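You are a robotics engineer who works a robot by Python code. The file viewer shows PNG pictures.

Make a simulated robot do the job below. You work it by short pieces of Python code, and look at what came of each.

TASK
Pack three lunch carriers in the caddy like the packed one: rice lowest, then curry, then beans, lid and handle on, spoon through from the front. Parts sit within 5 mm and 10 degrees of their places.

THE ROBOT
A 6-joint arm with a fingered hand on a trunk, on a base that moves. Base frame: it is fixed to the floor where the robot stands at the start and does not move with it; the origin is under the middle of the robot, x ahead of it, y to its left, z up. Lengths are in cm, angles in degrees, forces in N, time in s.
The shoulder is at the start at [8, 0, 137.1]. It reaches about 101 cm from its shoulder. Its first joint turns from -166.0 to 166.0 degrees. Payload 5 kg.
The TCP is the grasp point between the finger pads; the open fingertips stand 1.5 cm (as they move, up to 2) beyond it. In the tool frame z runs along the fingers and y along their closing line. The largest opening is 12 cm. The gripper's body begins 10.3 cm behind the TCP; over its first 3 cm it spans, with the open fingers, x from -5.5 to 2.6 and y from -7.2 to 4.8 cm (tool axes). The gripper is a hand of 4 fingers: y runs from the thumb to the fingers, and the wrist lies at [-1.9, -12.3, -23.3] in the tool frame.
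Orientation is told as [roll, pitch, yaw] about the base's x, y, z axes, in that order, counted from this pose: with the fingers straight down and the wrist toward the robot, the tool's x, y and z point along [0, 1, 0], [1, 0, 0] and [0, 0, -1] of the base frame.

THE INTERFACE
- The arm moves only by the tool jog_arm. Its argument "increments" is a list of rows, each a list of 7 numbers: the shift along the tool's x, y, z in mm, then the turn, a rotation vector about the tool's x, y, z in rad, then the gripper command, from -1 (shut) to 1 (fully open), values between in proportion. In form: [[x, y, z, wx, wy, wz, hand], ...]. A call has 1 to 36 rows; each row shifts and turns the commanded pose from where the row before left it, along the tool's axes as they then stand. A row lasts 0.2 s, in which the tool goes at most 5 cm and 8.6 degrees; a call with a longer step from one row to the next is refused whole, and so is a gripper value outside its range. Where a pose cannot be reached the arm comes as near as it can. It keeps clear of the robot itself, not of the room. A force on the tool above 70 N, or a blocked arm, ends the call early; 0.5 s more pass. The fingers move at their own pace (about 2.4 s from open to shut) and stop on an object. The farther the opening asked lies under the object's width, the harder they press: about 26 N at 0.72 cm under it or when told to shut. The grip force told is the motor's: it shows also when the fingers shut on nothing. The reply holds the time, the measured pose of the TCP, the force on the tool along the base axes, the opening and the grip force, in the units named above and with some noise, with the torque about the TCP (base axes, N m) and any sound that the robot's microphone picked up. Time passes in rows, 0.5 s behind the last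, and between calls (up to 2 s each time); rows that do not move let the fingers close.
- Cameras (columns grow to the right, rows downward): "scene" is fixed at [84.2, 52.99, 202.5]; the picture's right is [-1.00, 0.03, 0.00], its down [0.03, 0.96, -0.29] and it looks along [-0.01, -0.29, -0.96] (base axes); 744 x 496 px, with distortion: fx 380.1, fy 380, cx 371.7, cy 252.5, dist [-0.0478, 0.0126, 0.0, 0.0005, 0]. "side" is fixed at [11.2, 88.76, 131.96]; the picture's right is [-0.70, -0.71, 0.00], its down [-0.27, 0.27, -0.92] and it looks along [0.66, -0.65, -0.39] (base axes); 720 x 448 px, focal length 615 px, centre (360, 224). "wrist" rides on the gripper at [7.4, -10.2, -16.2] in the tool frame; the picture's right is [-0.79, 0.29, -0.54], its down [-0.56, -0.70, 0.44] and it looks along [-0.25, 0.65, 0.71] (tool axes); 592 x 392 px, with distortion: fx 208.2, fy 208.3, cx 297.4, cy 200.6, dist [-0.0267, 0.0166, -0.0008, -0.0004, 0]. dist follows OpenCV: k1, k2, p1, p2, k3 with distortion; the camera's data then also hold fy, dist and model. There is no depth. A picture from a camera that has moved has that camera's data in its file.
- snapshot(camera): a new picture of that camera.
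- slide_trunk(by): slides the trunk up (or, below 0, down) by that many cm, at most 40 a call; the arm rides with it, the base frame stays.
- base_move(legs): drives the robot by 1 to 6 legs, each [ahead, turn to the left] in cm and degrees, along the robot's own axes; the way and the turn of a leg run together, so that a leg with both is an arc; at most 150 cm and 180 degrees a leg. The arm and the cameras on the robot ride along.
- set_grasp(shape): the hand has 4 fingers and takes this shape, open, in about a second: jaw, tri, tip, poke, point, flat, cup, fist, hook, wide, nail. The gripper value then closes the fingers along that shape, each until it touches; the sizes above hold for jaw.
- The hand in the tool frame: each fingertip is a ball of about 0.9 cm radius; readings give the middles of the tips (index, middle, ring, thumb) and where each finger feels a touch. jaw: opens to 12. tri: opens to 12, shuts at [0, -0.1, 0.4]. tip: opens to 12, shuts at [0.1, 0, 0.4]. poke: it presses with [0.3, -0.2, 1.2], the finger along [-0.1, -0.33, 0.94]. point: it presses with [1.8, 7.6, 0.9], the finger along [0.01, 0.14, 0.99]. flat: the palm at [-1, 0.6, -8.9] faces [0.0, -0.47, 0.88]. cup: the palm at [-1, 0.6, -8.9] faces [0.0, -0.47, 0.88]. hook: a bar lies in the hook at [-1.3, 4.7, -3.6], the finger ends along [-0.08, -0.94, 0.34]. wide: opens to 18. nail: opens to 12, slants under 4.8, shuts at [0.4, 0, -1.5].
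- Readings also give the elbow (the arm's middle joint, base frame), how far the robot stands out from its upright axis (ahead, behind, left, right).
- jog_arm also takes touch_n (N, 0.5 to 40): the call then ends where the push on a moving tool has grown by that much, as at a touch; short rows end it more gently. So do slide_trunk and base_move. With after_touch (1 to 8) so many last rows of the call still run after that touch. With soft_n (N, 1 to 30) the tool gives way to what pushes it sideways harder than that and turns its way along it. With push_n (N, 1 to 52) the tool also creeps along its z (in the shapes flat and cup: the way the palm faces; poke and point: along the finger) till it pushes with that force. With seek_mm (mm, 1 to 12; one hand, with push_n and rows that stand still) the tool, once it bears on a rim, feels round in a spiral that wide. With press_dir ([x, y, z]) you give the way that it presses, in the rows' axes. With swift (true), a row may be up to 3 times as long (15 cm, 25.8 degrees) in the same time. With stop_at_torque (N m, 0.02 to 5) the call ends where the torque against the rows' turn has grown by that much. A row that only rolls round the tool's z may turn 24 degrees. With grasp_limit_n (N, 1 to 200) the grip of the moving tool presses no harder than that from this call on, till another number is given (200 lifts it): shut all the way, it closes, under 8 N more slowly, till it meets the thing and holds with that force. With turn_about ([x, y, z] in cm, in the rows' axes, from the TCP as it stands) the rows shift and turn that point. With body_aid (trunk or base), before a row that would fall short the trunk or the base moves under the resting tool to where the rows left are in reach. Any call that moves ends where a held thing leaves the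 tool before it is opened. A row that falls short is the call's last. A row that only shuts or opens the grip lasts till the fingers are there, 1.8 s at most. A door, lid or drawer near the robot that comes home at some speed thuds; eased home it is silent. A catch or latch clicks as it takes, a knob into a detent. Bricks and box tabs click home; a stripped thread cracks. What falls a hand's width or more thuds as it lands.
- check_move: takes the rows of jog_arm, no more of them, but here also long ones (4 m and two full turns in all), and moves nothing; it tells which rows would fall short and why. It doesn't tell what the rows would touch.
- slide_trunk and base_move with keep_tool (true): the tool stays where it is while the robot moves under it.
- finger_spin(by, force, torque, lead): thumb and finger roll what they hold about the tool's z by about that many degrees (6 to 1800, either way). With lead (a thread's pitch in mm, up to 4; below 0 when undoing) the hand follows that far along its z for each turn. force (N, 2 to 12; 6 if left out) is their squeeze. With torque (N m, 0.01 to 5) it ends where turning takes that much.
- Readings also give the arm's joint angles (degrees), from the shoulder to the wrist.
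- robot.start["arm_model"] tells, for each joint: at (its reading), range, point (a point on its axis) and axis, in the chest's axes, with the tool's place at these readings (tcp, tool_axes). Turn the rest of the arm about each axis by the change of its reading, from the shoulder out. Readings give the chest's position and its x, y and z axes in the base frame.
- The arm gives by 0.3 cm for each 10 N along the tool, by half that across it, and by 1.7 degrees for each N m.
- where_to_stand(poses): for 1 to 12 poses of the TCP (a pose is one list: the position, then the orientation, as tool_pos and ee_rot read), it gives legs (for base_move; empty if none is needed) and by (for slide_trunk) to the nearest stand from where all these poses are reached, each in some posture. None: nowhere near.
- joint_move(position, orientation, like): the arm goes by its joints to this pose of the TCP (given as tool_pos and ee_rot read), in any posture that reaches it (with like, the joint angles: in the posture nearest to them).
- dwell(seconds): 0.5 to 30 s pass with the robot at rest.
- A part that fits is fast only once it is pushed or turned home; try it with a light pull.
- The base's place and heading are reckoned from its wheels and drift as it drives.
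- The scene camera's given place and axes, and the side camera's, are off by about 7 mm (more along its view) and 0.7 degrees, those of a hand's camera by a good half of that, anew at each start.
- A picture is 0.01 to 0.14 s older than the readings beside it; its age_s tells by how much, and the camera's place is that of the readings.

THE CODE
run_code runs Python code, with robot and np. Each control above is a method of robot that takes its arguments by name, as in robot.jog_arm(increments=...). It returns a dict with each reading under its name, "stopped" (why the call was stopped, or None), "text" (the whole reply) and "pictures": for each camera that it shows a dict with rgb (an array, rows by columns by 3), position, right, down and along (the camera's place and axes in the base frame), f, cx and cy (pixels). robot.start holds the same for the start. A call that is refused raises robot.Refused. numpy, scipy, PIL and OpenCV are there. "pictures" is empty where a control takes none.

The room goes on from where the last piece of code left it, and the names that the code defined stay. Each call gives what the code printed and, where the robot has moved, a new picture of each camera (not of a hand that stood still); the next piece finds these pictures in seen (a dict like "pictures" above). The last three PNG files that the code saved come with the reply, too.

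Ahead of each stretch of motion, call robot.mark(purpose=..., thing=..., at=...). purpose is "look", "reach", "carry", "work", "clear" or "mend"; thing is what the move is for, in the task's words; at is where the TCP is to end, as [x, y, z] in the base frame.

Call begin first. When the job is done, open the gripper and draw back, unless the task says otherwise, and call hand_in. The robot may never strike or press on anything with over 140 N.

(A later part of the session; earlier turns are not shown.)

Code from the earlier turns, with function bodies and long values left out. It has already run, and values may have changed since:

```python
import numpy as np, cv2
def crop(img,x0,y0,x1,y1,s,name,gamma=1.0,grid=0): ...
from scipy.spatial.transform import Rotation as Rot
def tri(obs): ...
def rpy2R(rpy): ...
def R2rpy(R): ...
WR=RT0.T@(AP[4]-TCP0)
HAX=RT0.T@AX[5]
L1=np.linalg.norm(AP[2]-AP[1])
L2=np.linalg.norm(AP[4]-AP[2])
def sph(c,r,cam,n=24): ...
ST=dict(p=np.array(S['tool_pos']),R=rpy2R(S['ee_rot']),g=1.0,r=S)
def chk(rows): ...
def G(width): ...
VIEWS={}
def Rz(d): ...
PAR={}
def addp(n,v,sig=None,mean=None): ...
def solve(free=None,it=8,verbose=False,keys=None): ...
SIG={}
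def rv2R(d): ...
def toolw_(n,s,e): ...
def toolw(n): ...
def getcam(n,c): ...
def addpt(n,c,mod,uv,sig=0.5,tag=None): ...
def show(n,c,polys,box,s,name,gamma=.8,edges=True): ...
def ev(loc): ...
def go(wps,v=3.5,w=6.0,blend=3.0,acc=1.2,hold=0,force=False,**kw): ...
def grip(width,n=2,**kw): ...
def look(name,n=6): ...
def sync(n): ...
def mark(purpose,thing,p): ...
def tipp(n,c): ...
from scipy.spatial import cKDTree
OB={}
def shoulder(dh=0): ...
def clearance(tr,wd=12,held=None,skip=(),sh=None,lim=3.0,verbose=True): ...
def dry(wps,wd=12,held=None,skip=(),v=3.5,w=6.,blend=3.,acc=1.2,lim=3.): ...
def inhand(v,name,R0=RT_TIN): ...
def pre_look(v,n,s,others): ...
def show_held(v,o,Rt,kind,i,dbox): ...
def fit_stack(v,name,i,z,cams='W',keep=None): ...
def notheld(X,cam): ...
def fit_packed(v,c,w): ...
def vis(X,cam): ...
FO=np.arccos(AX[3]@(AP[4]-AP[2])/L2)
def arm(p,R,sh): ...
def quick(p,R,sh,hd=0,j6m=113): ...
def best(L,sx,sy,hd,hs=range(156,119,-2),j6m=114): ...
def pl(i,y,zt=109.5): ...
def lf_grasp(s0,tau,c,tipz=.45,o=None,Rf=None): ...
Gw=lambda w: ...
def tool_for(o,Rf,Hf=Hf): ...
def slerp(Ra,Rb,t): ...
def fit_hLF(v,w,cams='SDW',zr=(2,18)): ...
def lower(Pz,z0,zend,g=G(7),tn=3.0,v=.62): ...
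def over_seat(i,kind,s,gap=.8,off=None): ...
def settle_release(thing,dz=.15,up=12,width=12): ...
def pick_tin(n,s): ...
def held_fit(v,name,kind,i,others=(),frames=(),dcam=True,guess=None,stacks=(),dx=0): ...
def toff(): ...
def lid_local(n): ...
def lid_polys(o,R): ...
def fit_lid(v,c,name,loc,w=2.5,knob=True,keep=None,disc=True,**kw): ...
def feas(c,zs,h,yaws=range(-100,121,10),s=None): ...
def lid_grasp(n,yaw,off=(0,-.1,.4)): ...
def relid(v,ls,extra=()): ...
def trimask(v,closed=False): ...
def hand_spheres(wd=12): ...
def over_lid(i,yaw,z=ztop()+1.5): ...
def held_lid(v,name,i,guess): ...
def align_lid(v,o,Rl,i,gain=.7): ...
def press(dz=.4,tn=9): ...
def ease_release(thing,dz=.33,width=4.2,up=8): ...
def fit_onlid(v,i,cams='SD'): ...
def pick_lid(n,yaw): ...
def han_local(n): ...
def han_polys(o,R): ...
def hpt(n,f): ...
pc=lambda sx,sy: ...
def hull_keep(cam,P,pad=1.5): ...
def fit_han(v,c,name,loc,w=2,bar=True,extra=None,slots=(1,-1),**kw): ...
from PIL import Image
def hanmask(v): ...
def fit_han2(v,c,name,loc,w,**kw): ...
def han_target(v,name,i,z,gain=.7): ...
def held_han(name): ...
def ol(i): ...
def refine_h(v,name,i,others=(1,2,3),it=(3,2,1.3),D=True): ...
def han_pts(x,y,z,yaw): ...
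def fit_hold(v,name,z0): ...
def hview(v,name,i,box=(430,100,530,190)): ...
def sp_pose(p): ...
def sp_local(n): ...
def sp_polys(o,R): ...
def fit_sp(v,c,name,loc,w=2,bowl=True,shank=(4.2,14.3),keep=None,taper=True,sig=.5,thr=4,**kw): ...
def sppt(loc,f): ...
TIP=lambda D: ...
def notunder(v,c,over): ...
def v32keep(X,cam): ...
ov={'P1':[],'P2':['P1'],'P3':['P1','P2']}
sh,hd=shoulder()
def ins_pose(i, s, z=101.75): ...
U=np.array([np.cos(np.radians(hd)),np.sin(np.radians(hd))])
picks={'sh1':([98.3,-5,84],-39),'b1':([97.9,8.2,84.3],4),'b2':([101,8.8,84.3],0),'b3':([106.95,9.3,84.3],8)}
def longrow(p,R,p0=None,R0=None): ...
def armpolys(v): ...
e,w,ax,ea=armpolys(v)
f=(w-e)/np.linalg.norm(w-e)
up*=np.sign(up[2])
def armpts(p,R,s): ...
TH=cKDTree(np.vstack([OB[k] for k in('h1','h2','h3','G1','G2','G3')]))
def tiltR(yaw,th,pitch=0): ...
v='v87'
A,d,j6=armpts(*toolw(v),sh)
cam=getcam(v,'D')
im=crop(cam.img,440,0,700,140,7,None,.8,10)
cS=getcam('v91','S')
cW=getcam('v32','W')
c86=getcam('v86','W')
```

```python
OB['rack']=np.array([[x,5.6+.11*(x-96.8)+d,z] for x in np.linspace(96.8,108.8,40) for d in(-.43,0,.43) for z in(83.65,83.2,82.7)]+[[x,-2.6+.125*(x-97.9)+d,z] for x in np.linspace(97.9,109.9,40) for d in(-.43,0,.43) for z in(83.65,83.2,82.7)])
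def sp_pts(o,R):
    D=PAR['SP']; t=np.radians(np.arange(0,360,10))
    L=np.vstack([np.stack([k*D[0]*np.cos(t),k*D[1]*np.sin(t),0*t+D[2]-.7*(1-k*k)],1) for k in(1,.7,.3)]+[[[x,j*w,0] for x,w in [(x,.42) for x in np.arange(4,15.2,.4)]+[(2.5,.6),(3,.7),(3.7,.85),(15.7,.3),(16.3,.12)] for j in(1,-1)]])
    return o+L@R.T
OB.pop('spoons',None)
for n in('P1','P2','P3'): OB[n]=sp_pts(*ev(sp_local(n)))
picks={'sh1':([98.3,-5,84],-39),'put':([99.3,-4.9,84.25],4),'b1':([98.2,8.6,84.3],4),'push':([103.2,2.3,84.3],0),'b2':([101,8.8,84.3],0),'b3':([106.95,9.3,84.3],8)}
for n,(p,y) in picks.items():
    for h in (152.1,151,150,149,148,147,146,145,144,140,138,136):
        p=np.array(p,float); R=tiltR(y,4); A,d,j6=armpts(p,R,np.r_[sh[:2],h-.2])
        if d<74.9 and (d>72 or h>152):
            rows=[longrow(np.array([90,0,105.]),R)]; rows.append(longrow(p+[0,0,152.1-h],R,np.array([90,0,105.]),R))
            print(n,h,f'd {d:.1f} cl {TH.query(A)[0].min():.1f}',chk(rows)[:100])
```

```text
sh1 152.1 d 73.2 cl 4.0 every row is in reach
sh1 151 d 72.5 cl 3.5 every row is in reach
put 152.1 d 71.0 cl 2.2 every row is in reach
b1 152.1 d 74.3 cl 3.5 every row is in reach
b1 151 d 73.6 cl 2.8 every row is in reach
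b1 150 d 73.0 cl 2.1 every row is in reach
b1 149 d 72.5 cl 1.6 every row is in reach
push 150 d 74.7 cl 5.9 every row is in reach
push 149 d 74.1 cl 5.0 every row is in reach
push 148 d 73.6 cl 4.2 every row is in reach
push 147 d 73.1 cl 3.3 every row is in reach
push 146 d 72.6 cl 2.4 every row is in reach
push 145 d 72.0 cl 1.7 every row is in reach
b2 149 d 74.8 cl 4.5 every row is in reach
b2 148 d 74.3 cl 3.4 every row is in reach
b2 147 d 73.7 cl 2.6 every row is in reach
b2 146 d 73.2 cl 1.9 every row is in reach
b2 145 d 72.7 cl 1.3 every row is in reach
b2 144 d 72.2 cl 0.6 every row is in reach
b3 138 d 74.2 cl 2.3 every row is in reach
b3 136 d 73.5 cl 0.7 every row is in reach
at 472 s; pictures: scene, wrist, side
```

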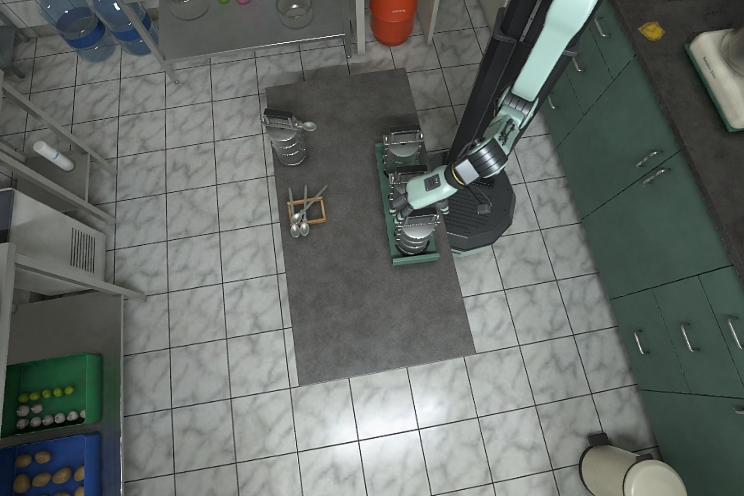

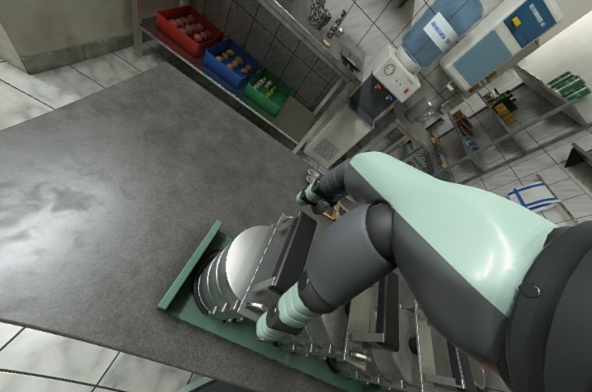

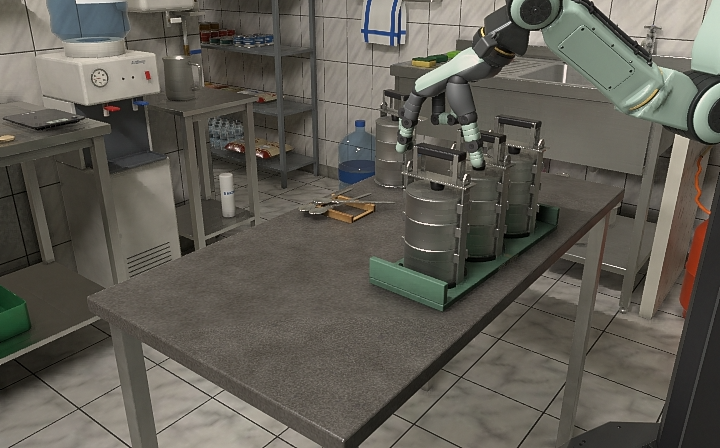

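```python
def armcl(tr,s=None):
    s=shoulder()[0] if s is None else s; c=[];D=[];J=[]
    for p,R in tr: A,d,j6=armpts(p,R,s); c.append(TH.query(A)[0].min()); D.append(d); J.append(j6)
    print(f'   arm over handles {min(c):.1f} (row {np.argmin(c)}) d {min(D):.1f}..{max(D):.1f} j6 {max(J):.0f}')
def sp_grasp(n,xl,th=4,zt=.45,dz=0,yt=0):
    P=PAR[n]; o,R=sp_pose(P); Rt=tiltR(P[5]+90,th,P[4]); c=o+R@[xl,0,dz]; return c-Rt@[0,yt,zt],Rt
pg,Rg=sp_grasp('P1',13.2); print(pg,R2rpy(Rg),-Rg[:,0],sp_pose(PAR['P1'])[1][:,0])
sync('v91'); p=ST['p'].copy()
wps=[(p+[0,0,4.5],None,None),([84,6,109.5],-10,G(7)),(pg+[-1,1,12],Rg,G(3.)),(pg+[0,0,2.6],Rg,G(3.))]
tr=dry(wps,6,blend=3,lim=3.5); armcl(tr); clearance(tr[:5],12)
for a,R in tr: print(a.round(1),end=' ')
clearance([(pg,Rg)],3,lim=1.5); clearance([(pg,Rg)],.9,lim=1.5)
```

```text
[98.32 -5.03 83.97] [  4.28   4.   -39.03] [-0.63 -0.77 -0.07] [-0.63 -0.77 -0.07]
rows 18 j6 max 105 (row 2) reach max 70.7 al min 14 | {('tip', 'G3'): (2.1, 0), ('tip', 'h3'): (-0.7, 0), ('fing', 'h3'): (0.8, 0), ('thumb', 'h3'): (1.2, 0), ('tip', 'P2'): (1.5, 17), ('tip', 'rack'): (2.8, 17), ('tip', 'P1'): (3.2, 17), ('fing', 'P2'): (3.0, 17), ('tip', 'table'): (2.9, 17)}
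   every row is in reach
   arm over handles 4.1 (row 17) d 44.6..70.7 j6 105
rows 5 j6 max 105 (row 2) reach max 47.0 al min 14 | {('tip', 'G3'): (2.3, 0), ('tip', 'h3'): (1.4, 0), ('fing', 'h3'): (1.6, 0), ('thumb', 'h3'): (2.0, 0)}
[ 68.6  13.2 105.9] [ 68.6  13.2 107.8] [ 70.6  12.2 109.6] [ 73.8  10.8 109.7] [ 76.9   9.3 109.6] [ 80.1   7.8 109.6] [ 83.2   6.3 109.3] [ 85.8   4.7 107.7] [ 87.9   3.  105.5] [ 90.1   1.4 103.3] [ 92.2  -0.2 101.1] [94.4 -1.8 98.9] [96.4 -3.4 96.6] [97.6 -4.3 93.5] [97.9 -4.6 90.5] [98.1 -4.8 88.4] [98.3 -5.  87.1] [98.3 -5.  86.6] rows 1 j6 max 60 (row 0) reach max 72.2 al min 38 | {('tip', 'rack'): (0.5, 0), ('tip', 'P1'): (1.0, 0), ('fing', 'P2'): (1.2, 0), ('tip', 'table'): (0.4, 0)}
rows 1 j6 max 60 (row 0) reach max 72.2 al min 38 | {('tip', 'rack'): (0.3, 0), ('thumb', 'rack'): (1.5, 0), ('tip', 'P1'): (-0.1, 0), ('tip', 'table'): (0.5, 0)}
at 472 s; pictures: scene, wrist, side
```

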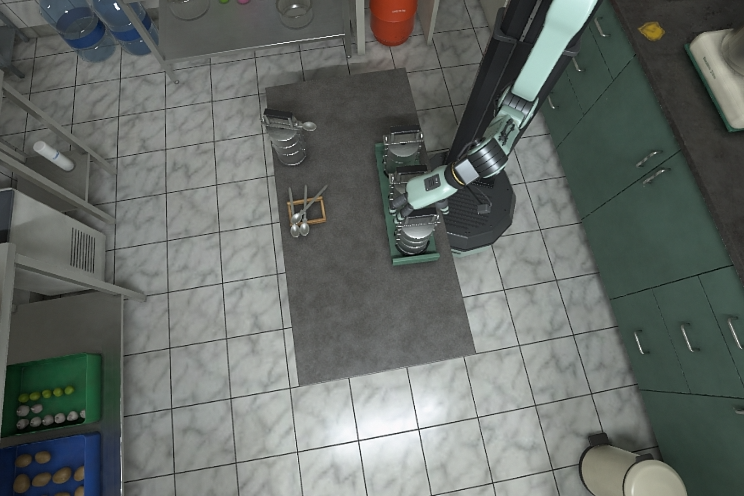

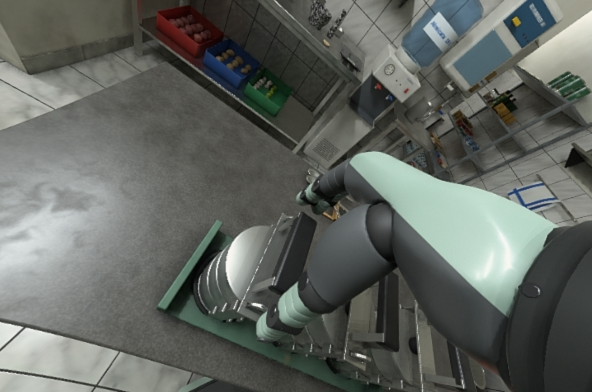

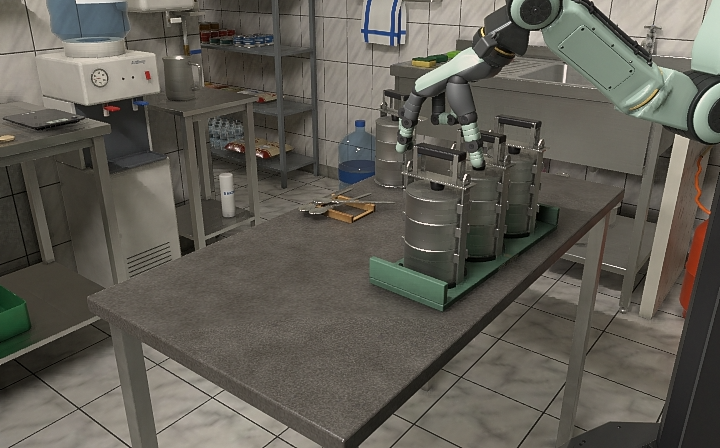

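```python
pg,Rg=sp_grasp('P1',13.35)
wps=[(p+[0,0,4.5],None,None),([75,10,109.8],0,1),([84,6,109],-12,G(7)),(pg+[-1,1,12],Rg,G(3.2)),(pg+[0,0,2.6],Rg,G(3.2))]
mark('mend','spoon',pg)
r=go(wps,blend=3,hold=2); print(r['fingertips'])
v='v92'; look(v); trimask(v,True)
P=sum([sp_polys(*ev(sp_local(n))) for n in('P1','P2','P3')],[])
show(v,'W',P+tipp(v,'W'),np.array([170,130,370,330]),6,'a.png')
show(v,'D',P+tipp(v,'D'),np.array([292,160,422,230]),12,'b.png')
```

```text
t 475.9 stop None p [98.09 -5.17 86.5 ] rpy [  4.22   4.02 -39.02] F [-0.3, 0.6, -0.6] M [-0.02, 0.01, 0.01] w 3.04 gf 0.1 q [50.3, 29.9, 0.0, 52.4, -29.8, -65.2, 71.6] h 152.09
    mean force: [-0.13, -0.16, -0.33]
[[1.14, 2.53, 0.53], [-1.15, 2.5, 0.53], [-3.36, -0.88, -6.47], [0.04, -2.58, 0.37]]
at 476 s; pictures: scene, wrist, side, a.png, b.png
```

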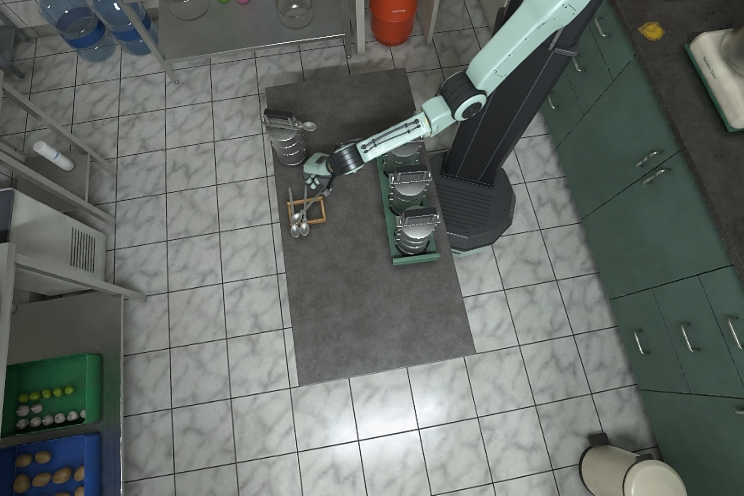

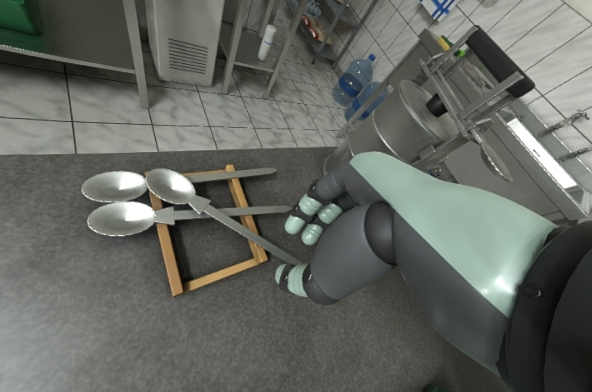

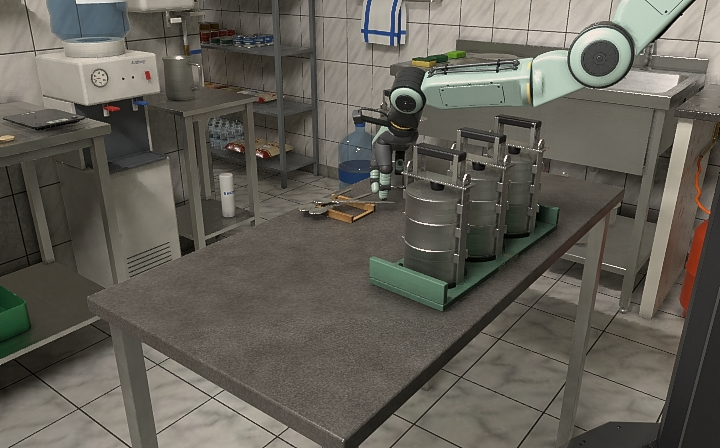

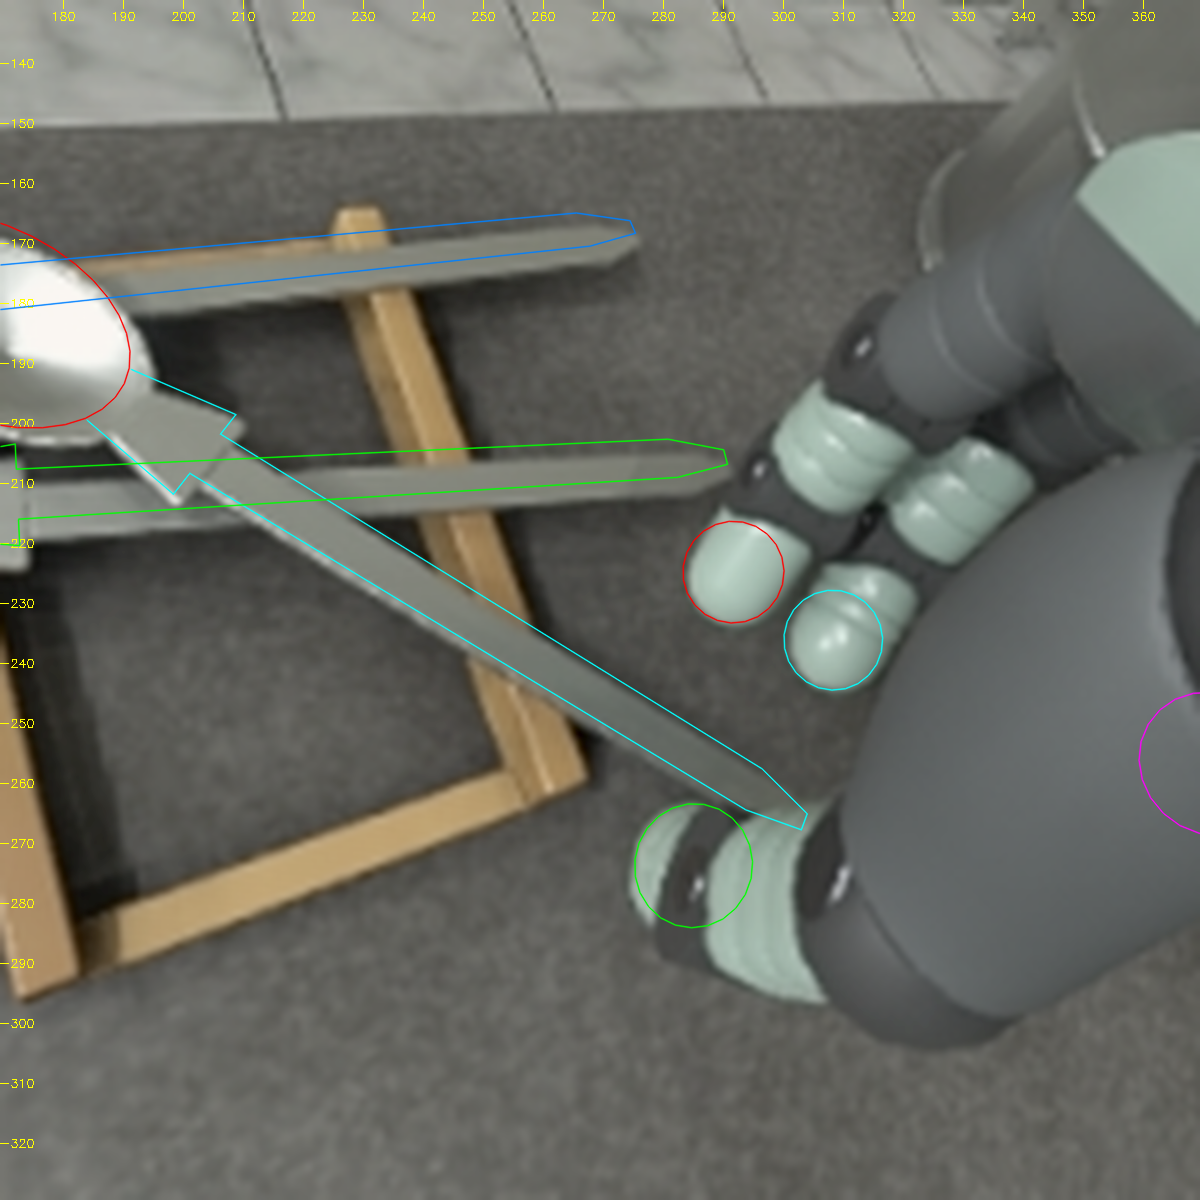

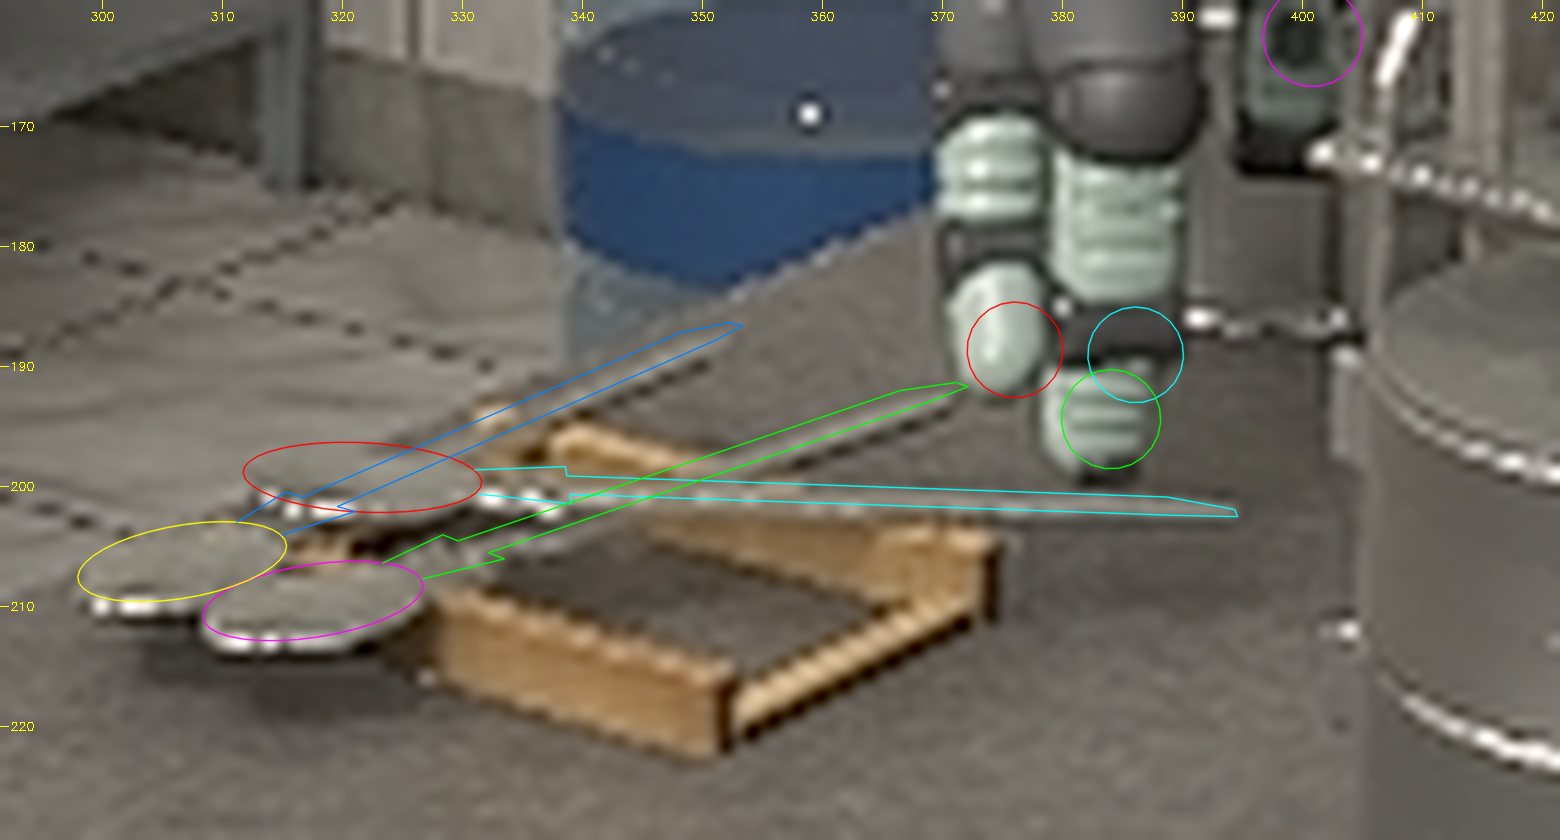

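```python
v='v92'
addp('n_'+v,[.3,.1,.1,0,0,0],[.25,.25,.2,.2,.2,.2],np.zeros(6))
def tipmod(v,j):
    t=np.array(VIEWS[v]['r']['fingertips'][j]); return [f"st{VIEWS[v]['stand']}",'n_'+v],lambda s,e:(lambda p,R:p+R@t)(*toolw_(v,s,e))
addpt(v,'D',tipmod(v,0),(374.7,188.3),.5,tag='tip0'); addpt(v,'D',tipmod(v,3),(382.9,194.3),.7,tag='tip3')
addpt(v,'W',sppt(sp_local('P3'),TIP),(276,169.3),.7,tag='P3tip')
addpt(v,'W',sppt(sp_local('P1'),lambda D:[D[3],D[4],D[7]]),(210.3,200.3),.6,tag='P1sa'); addpt(v,'W',sppt(sp_local('P1'),lambda D:[D[3],-D[4],0]),(198.8,213),.6,tag='P1sb')
solve(['n_'+v],it=3)
for w in (2.5,1.5,1.):
    for n in ov: fit_sp(v,'W',n,sp_local(n),w,keep=notunder(v,'W',ov[n]),sig=.4)
    solve(['P1','P2','P3','SP','n_'+v],it=3)
for n in ['P1','P2','P3','SP','n_'+v]: print(n,PAR[n],SIG[n])
P=sum([sp_polys(*ev(sp_local(n))) for n in('P1','P2','P3')],[])
show(v,'W',P+tipp(v,'W'),np.array([70,150,330,300]),7,'a.png')
show(v,'D',P+tipp(v,'D'),np.array([292,160,422,230]),12,'b.png')
```

```text
P1 [ 106.58    5.21   84.5     2.93    4.14 -129.17] [0.03 0.02 0.04 1.49 0.28 0.18]
P2 [103.95   8.74  83.79   0.63  -0.44 -91.07] [0.03 0.02 0.04 1.14 0.2  0.13]
P3 [106.98   9.25  83.83   0.32  -0.27 -82.12] [0.03 0.02 0.04 1.1  0.22 0.18]
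SP [ 2.24  1.56  0.11  3.57  0.85  0.55  0.42  0.09 15.12 16.27  0.15] [0.01 0.02 0.02 0.05 0.04 0.1  0.01 0.01 0.14 0.04 0.03]
n_v92 [ 0.22  0.24  0.15  0.05 -0.08  0.02] [0.03 0.03 0.06 0.16 0.17 0.1 ]
at 476 s; pictures: a.png, b.png
```

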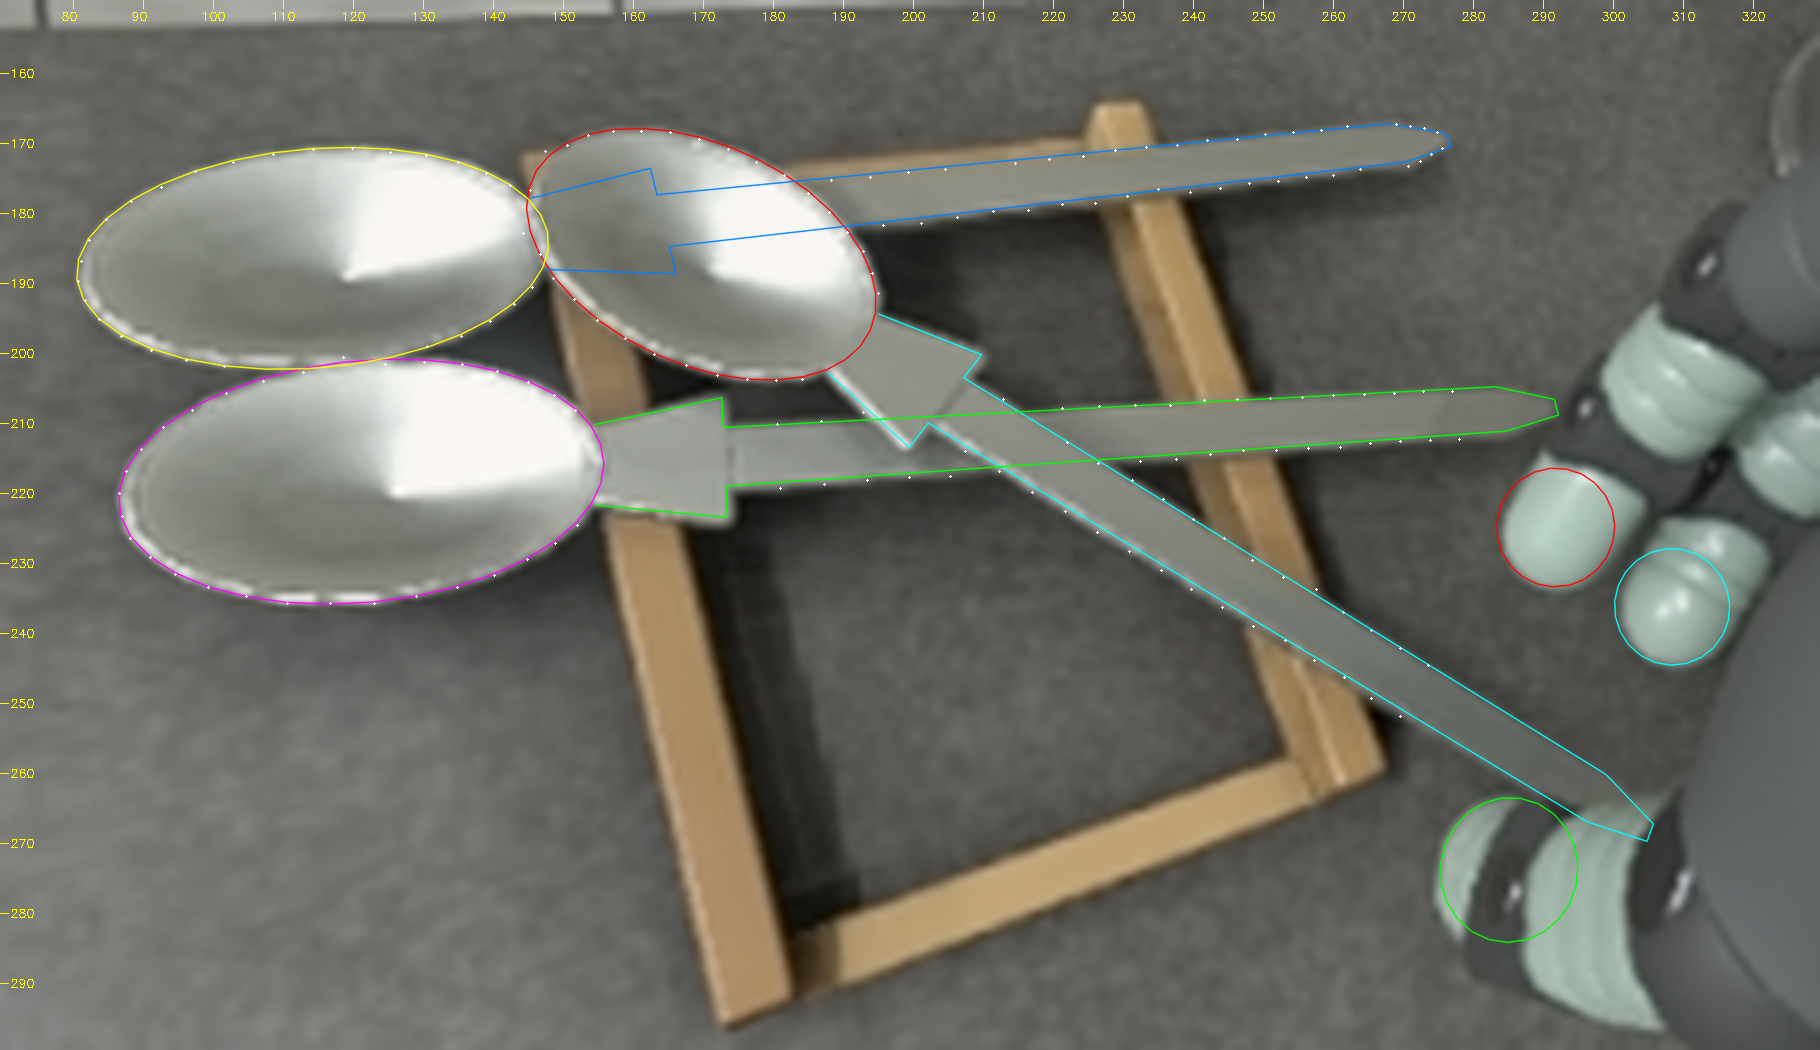

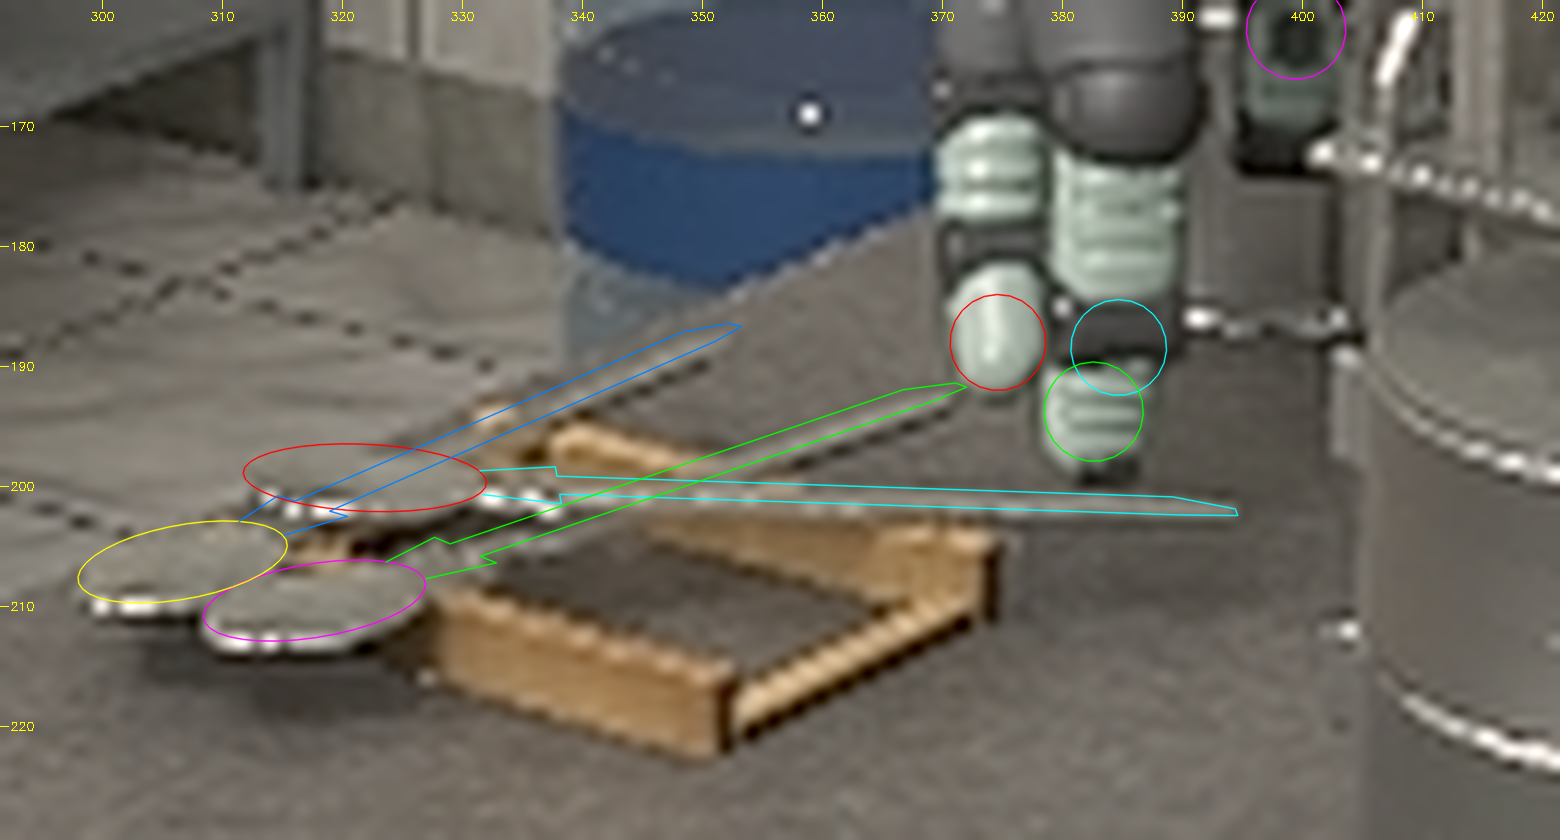

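```python
sync(v); pg,Rg=sp_grasp('P1',13.35,zt=.42); print(ST['p'],pg)
go([(pg,Rg,None)],v=1.0,hold=1,touch_n=3)
r=grip(0,3,grasp_limit_n=12)
v='v93'; look(v); trimask(v,True)
addp('n_'+v,PAR['n_v92'],[.08,.08,.08,.1,.1,.1])
for w in (2.5,1.5,1.):
    for n in ('P2','P3'): fit_sp(v,'W',n,sp_local(n),w,keep=notunder(v,'W',ov[n]),sig=.4)
    solve(['n_'+v],it=3)
print(PAR['n_'+v],toolw(v)[0])
P=sum([sp_polys(*ev(sp_local(n))) for n in('P1','P2','P3')],[])
show(v,'W',P+tipp(v,'W'),np.array([70,130,340,300]),7,'a.png')
show(v,'D',P+tipp(v,'D'),np.array([292,160,422,230]),12,'b.png')
```

```text
[98.18 -4.97 86.59] [98.17 -5.16 83.95]
t 477.4 stop None p [98.13 -5.23 83.91] rpy [  4.15   4.02 -39.07] F [0.6, -0.3, 0.6] M [-0.01, 0.03, 0.0] w 3.04 gf 0.0 q [50.5, 31.8, 0.0, 44.5, -31.3, -59.9, 74.8] h 152.09
t 479.3 stop None p [98.1  -5.28 83.89] rpy [  4.17   4.03 -39.03] F [0.6, -0.1, 0.3] M [-0.02, 0.02, 0.01] w 0.37 gf 12.2 q [50.5, 31.8, 0.0, 44.5, -31.3, -59.9, 74.9] h 152.09
    mean force: [-0.03, -0.22, -0.07] | touch: [[1.11, 0.46, 0.35], [-1.23, 0.42, 0.41], -, [0.06, -0.39, 0.3]]
   tips [[1.09, 1.01, 0.52], [-1.24, 1.24, 0.51], [-3.24, -0.8, -7.18], [0.07, -1.17, 0.25]]
[ 0.25  0.22  0.12  0.03 -0.03  0.03] [98.32 -5.1  83.99]
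at 479 s; pictures: scene, wrist, side, a.png, b.png
```

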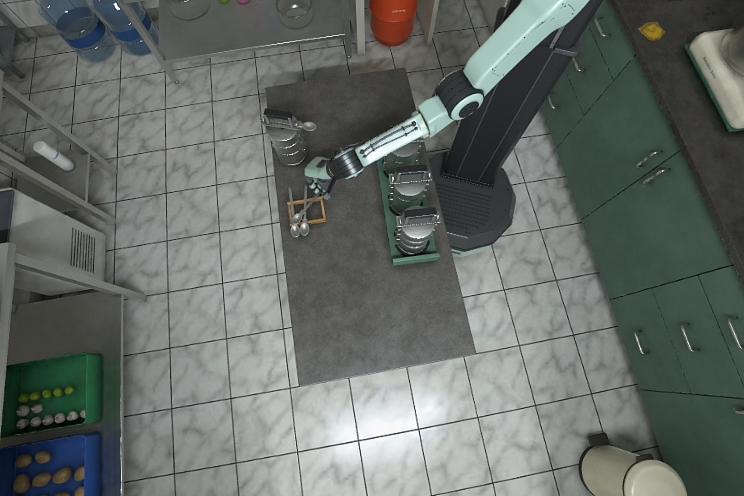

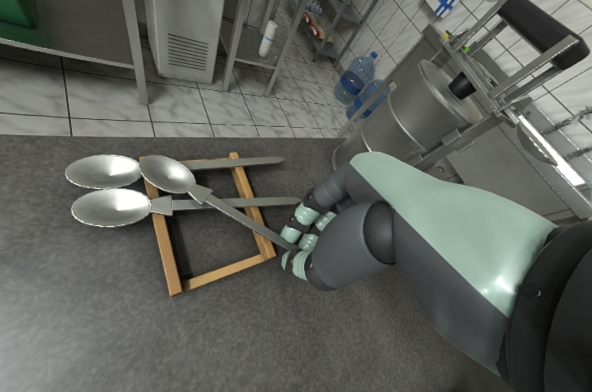

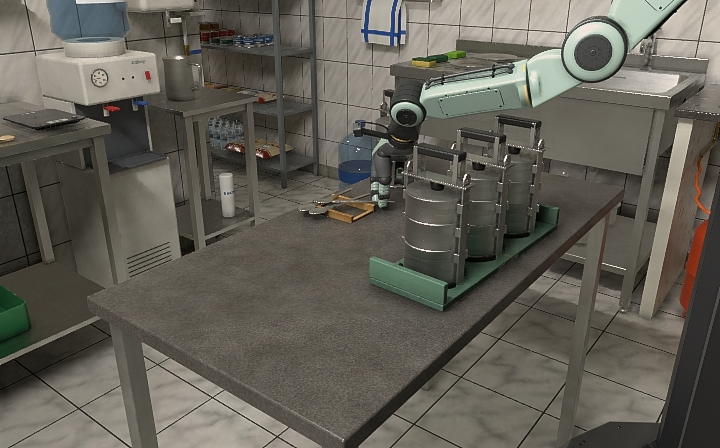

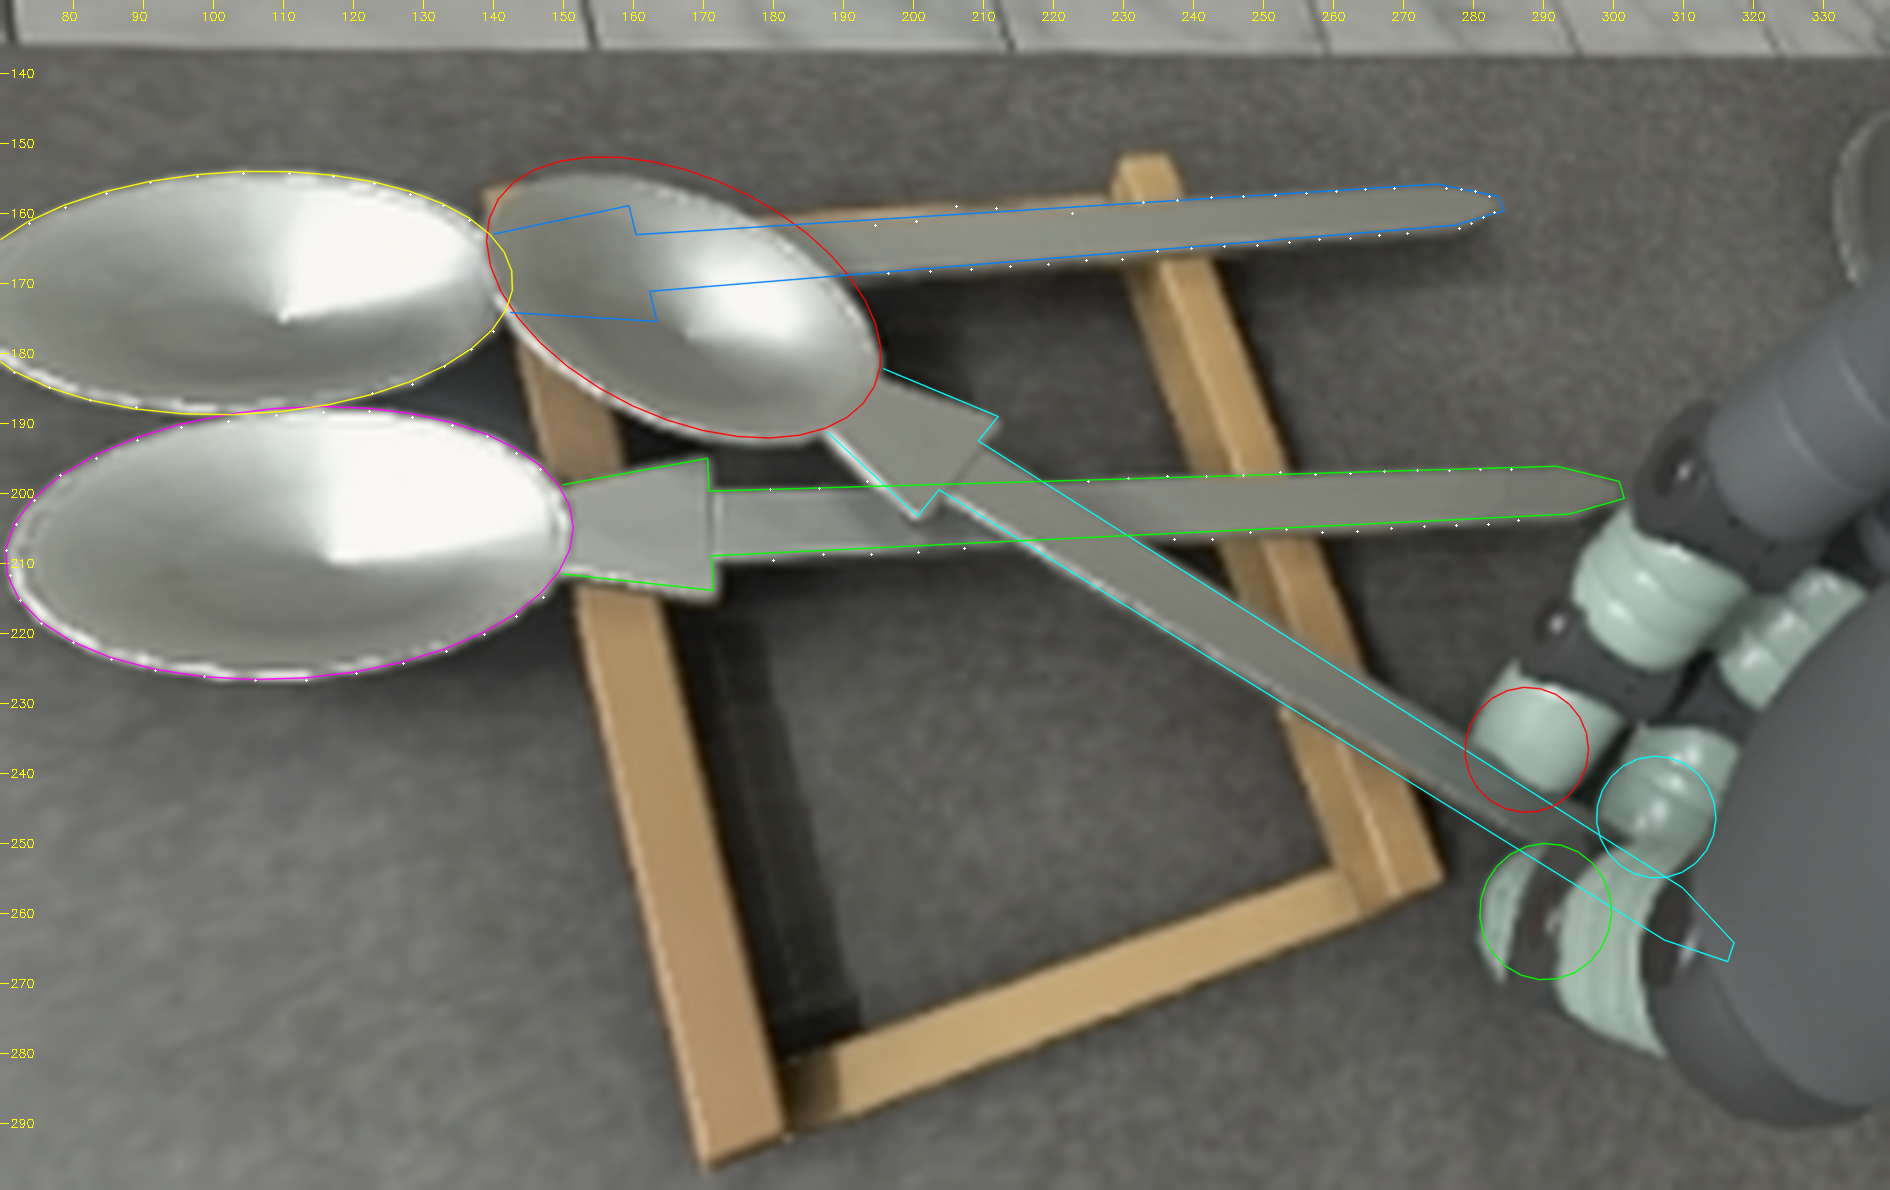

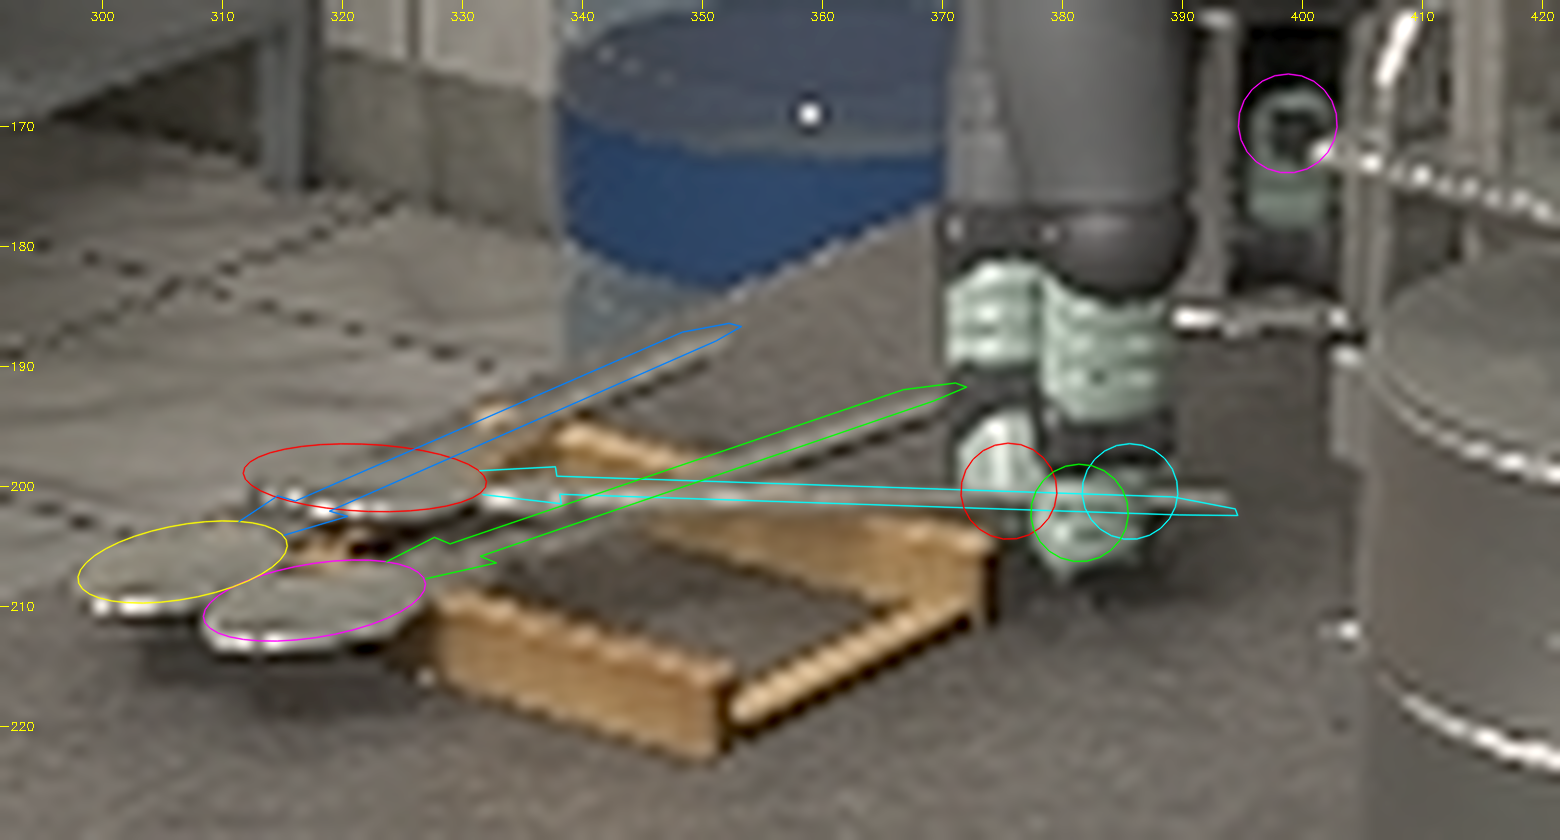

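```python
RT_S=rpy2R([0,0,90]).T   # spoon axes in the tool frame: tip along -x
print(RT_S)
def hold_from(v,n,name,sig=(.3,.3,.3,3,10,3)):
    p,R=toolw(v); o,Rs=ev(sp_local(n)); addp(name,np.r_[R.T@(o-p),Rot.from_matrix(R.T@Rs@RT_S.T).as_rotvec(degrees=True)],[sig[0],sig[1],sig[2],sig[4],sig[3],sig[5]])
def sp_report(v,name):
    o,R=ev(inhand(v,name,RT_S)); t=o+R[:,0]*PAR['SP'][9]
    print(name,PAR[name],SIG.get(name),'\n  bowl',o,'tip',t,'heading %.2f pitch(down) %.2f roll %.1f'%(np.degrees(np.arctan2(R[1,0],R[0,0])),-np.degrees(np.arcsin(R[2,0])),np.degrees(np.arcsin(R[2,1])))); return o,R
hold_from(v,'P1','hS0')
loc=inhand(v,'hS0',RT_S)
for w in (3,2,1.2):
    fit_sp(v,'W','hS0',loc,w,shank=(4.5,12),taper=False,sig=.4); fit_sp(v,'D','hS0',loc,1.2,bowl=False,shank=(6,11.5)); solve(['hS0'],it=3)
sp_report(v,'hS0')
sync(v); p=ST['p'].copy()
r=go([(p+[0,0,2.6],None,None)],v=1.0,hold=2)
v='v94'; look(v); trimask(v,True); addp('n_'+v,PAR['n_v93'],[.08,.08,.08,.1,.1,.1])
P=sum([sp_polys(*ev(sp_local(n))) for n in('P2','P3')],[])+sp_polys(*ev(inhand(v,'hS0',RT_S)))
show(v,'W',P,np.array([70,130,340,300]),7,'a.png')
show(v,'D',P,np.array([292,160,422,230]),12,'b.png')
```

```text
[[-1.  0.  0.]
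 [ 0.  1.  0.]
 [ 0.  0. -1.]]
hS0 [13.16 -0.23  0.54 -1.65 -0.39 -1.84] [0.04 0.05 0.09 1.16 0.59 0.35] 
  bowl [106.44   5.26  84.44] tip [96.58 -7.64 83.33] heading -127.39 pitch(down) 3.92 roll -2.3
t 481.1 stop None p [98.13 -5.41 86.33] rpy [  4.17   4.05 -38.99] F [-0.1, 0.8, -0.3] M [0.01, 0.03, -0.02] w 0.03 gf 10.6 q [50.5, 29.8, 0.0, 52.4, -29.7, -65.0, 71.4] h 152.09
    mean force: [-0.17, 0.15, -0.04] | touch: [[1.08, 0.64, -1.15], -, -, -]
at 481 s; pictures: scene, wrist, side, a.png, b.png
```

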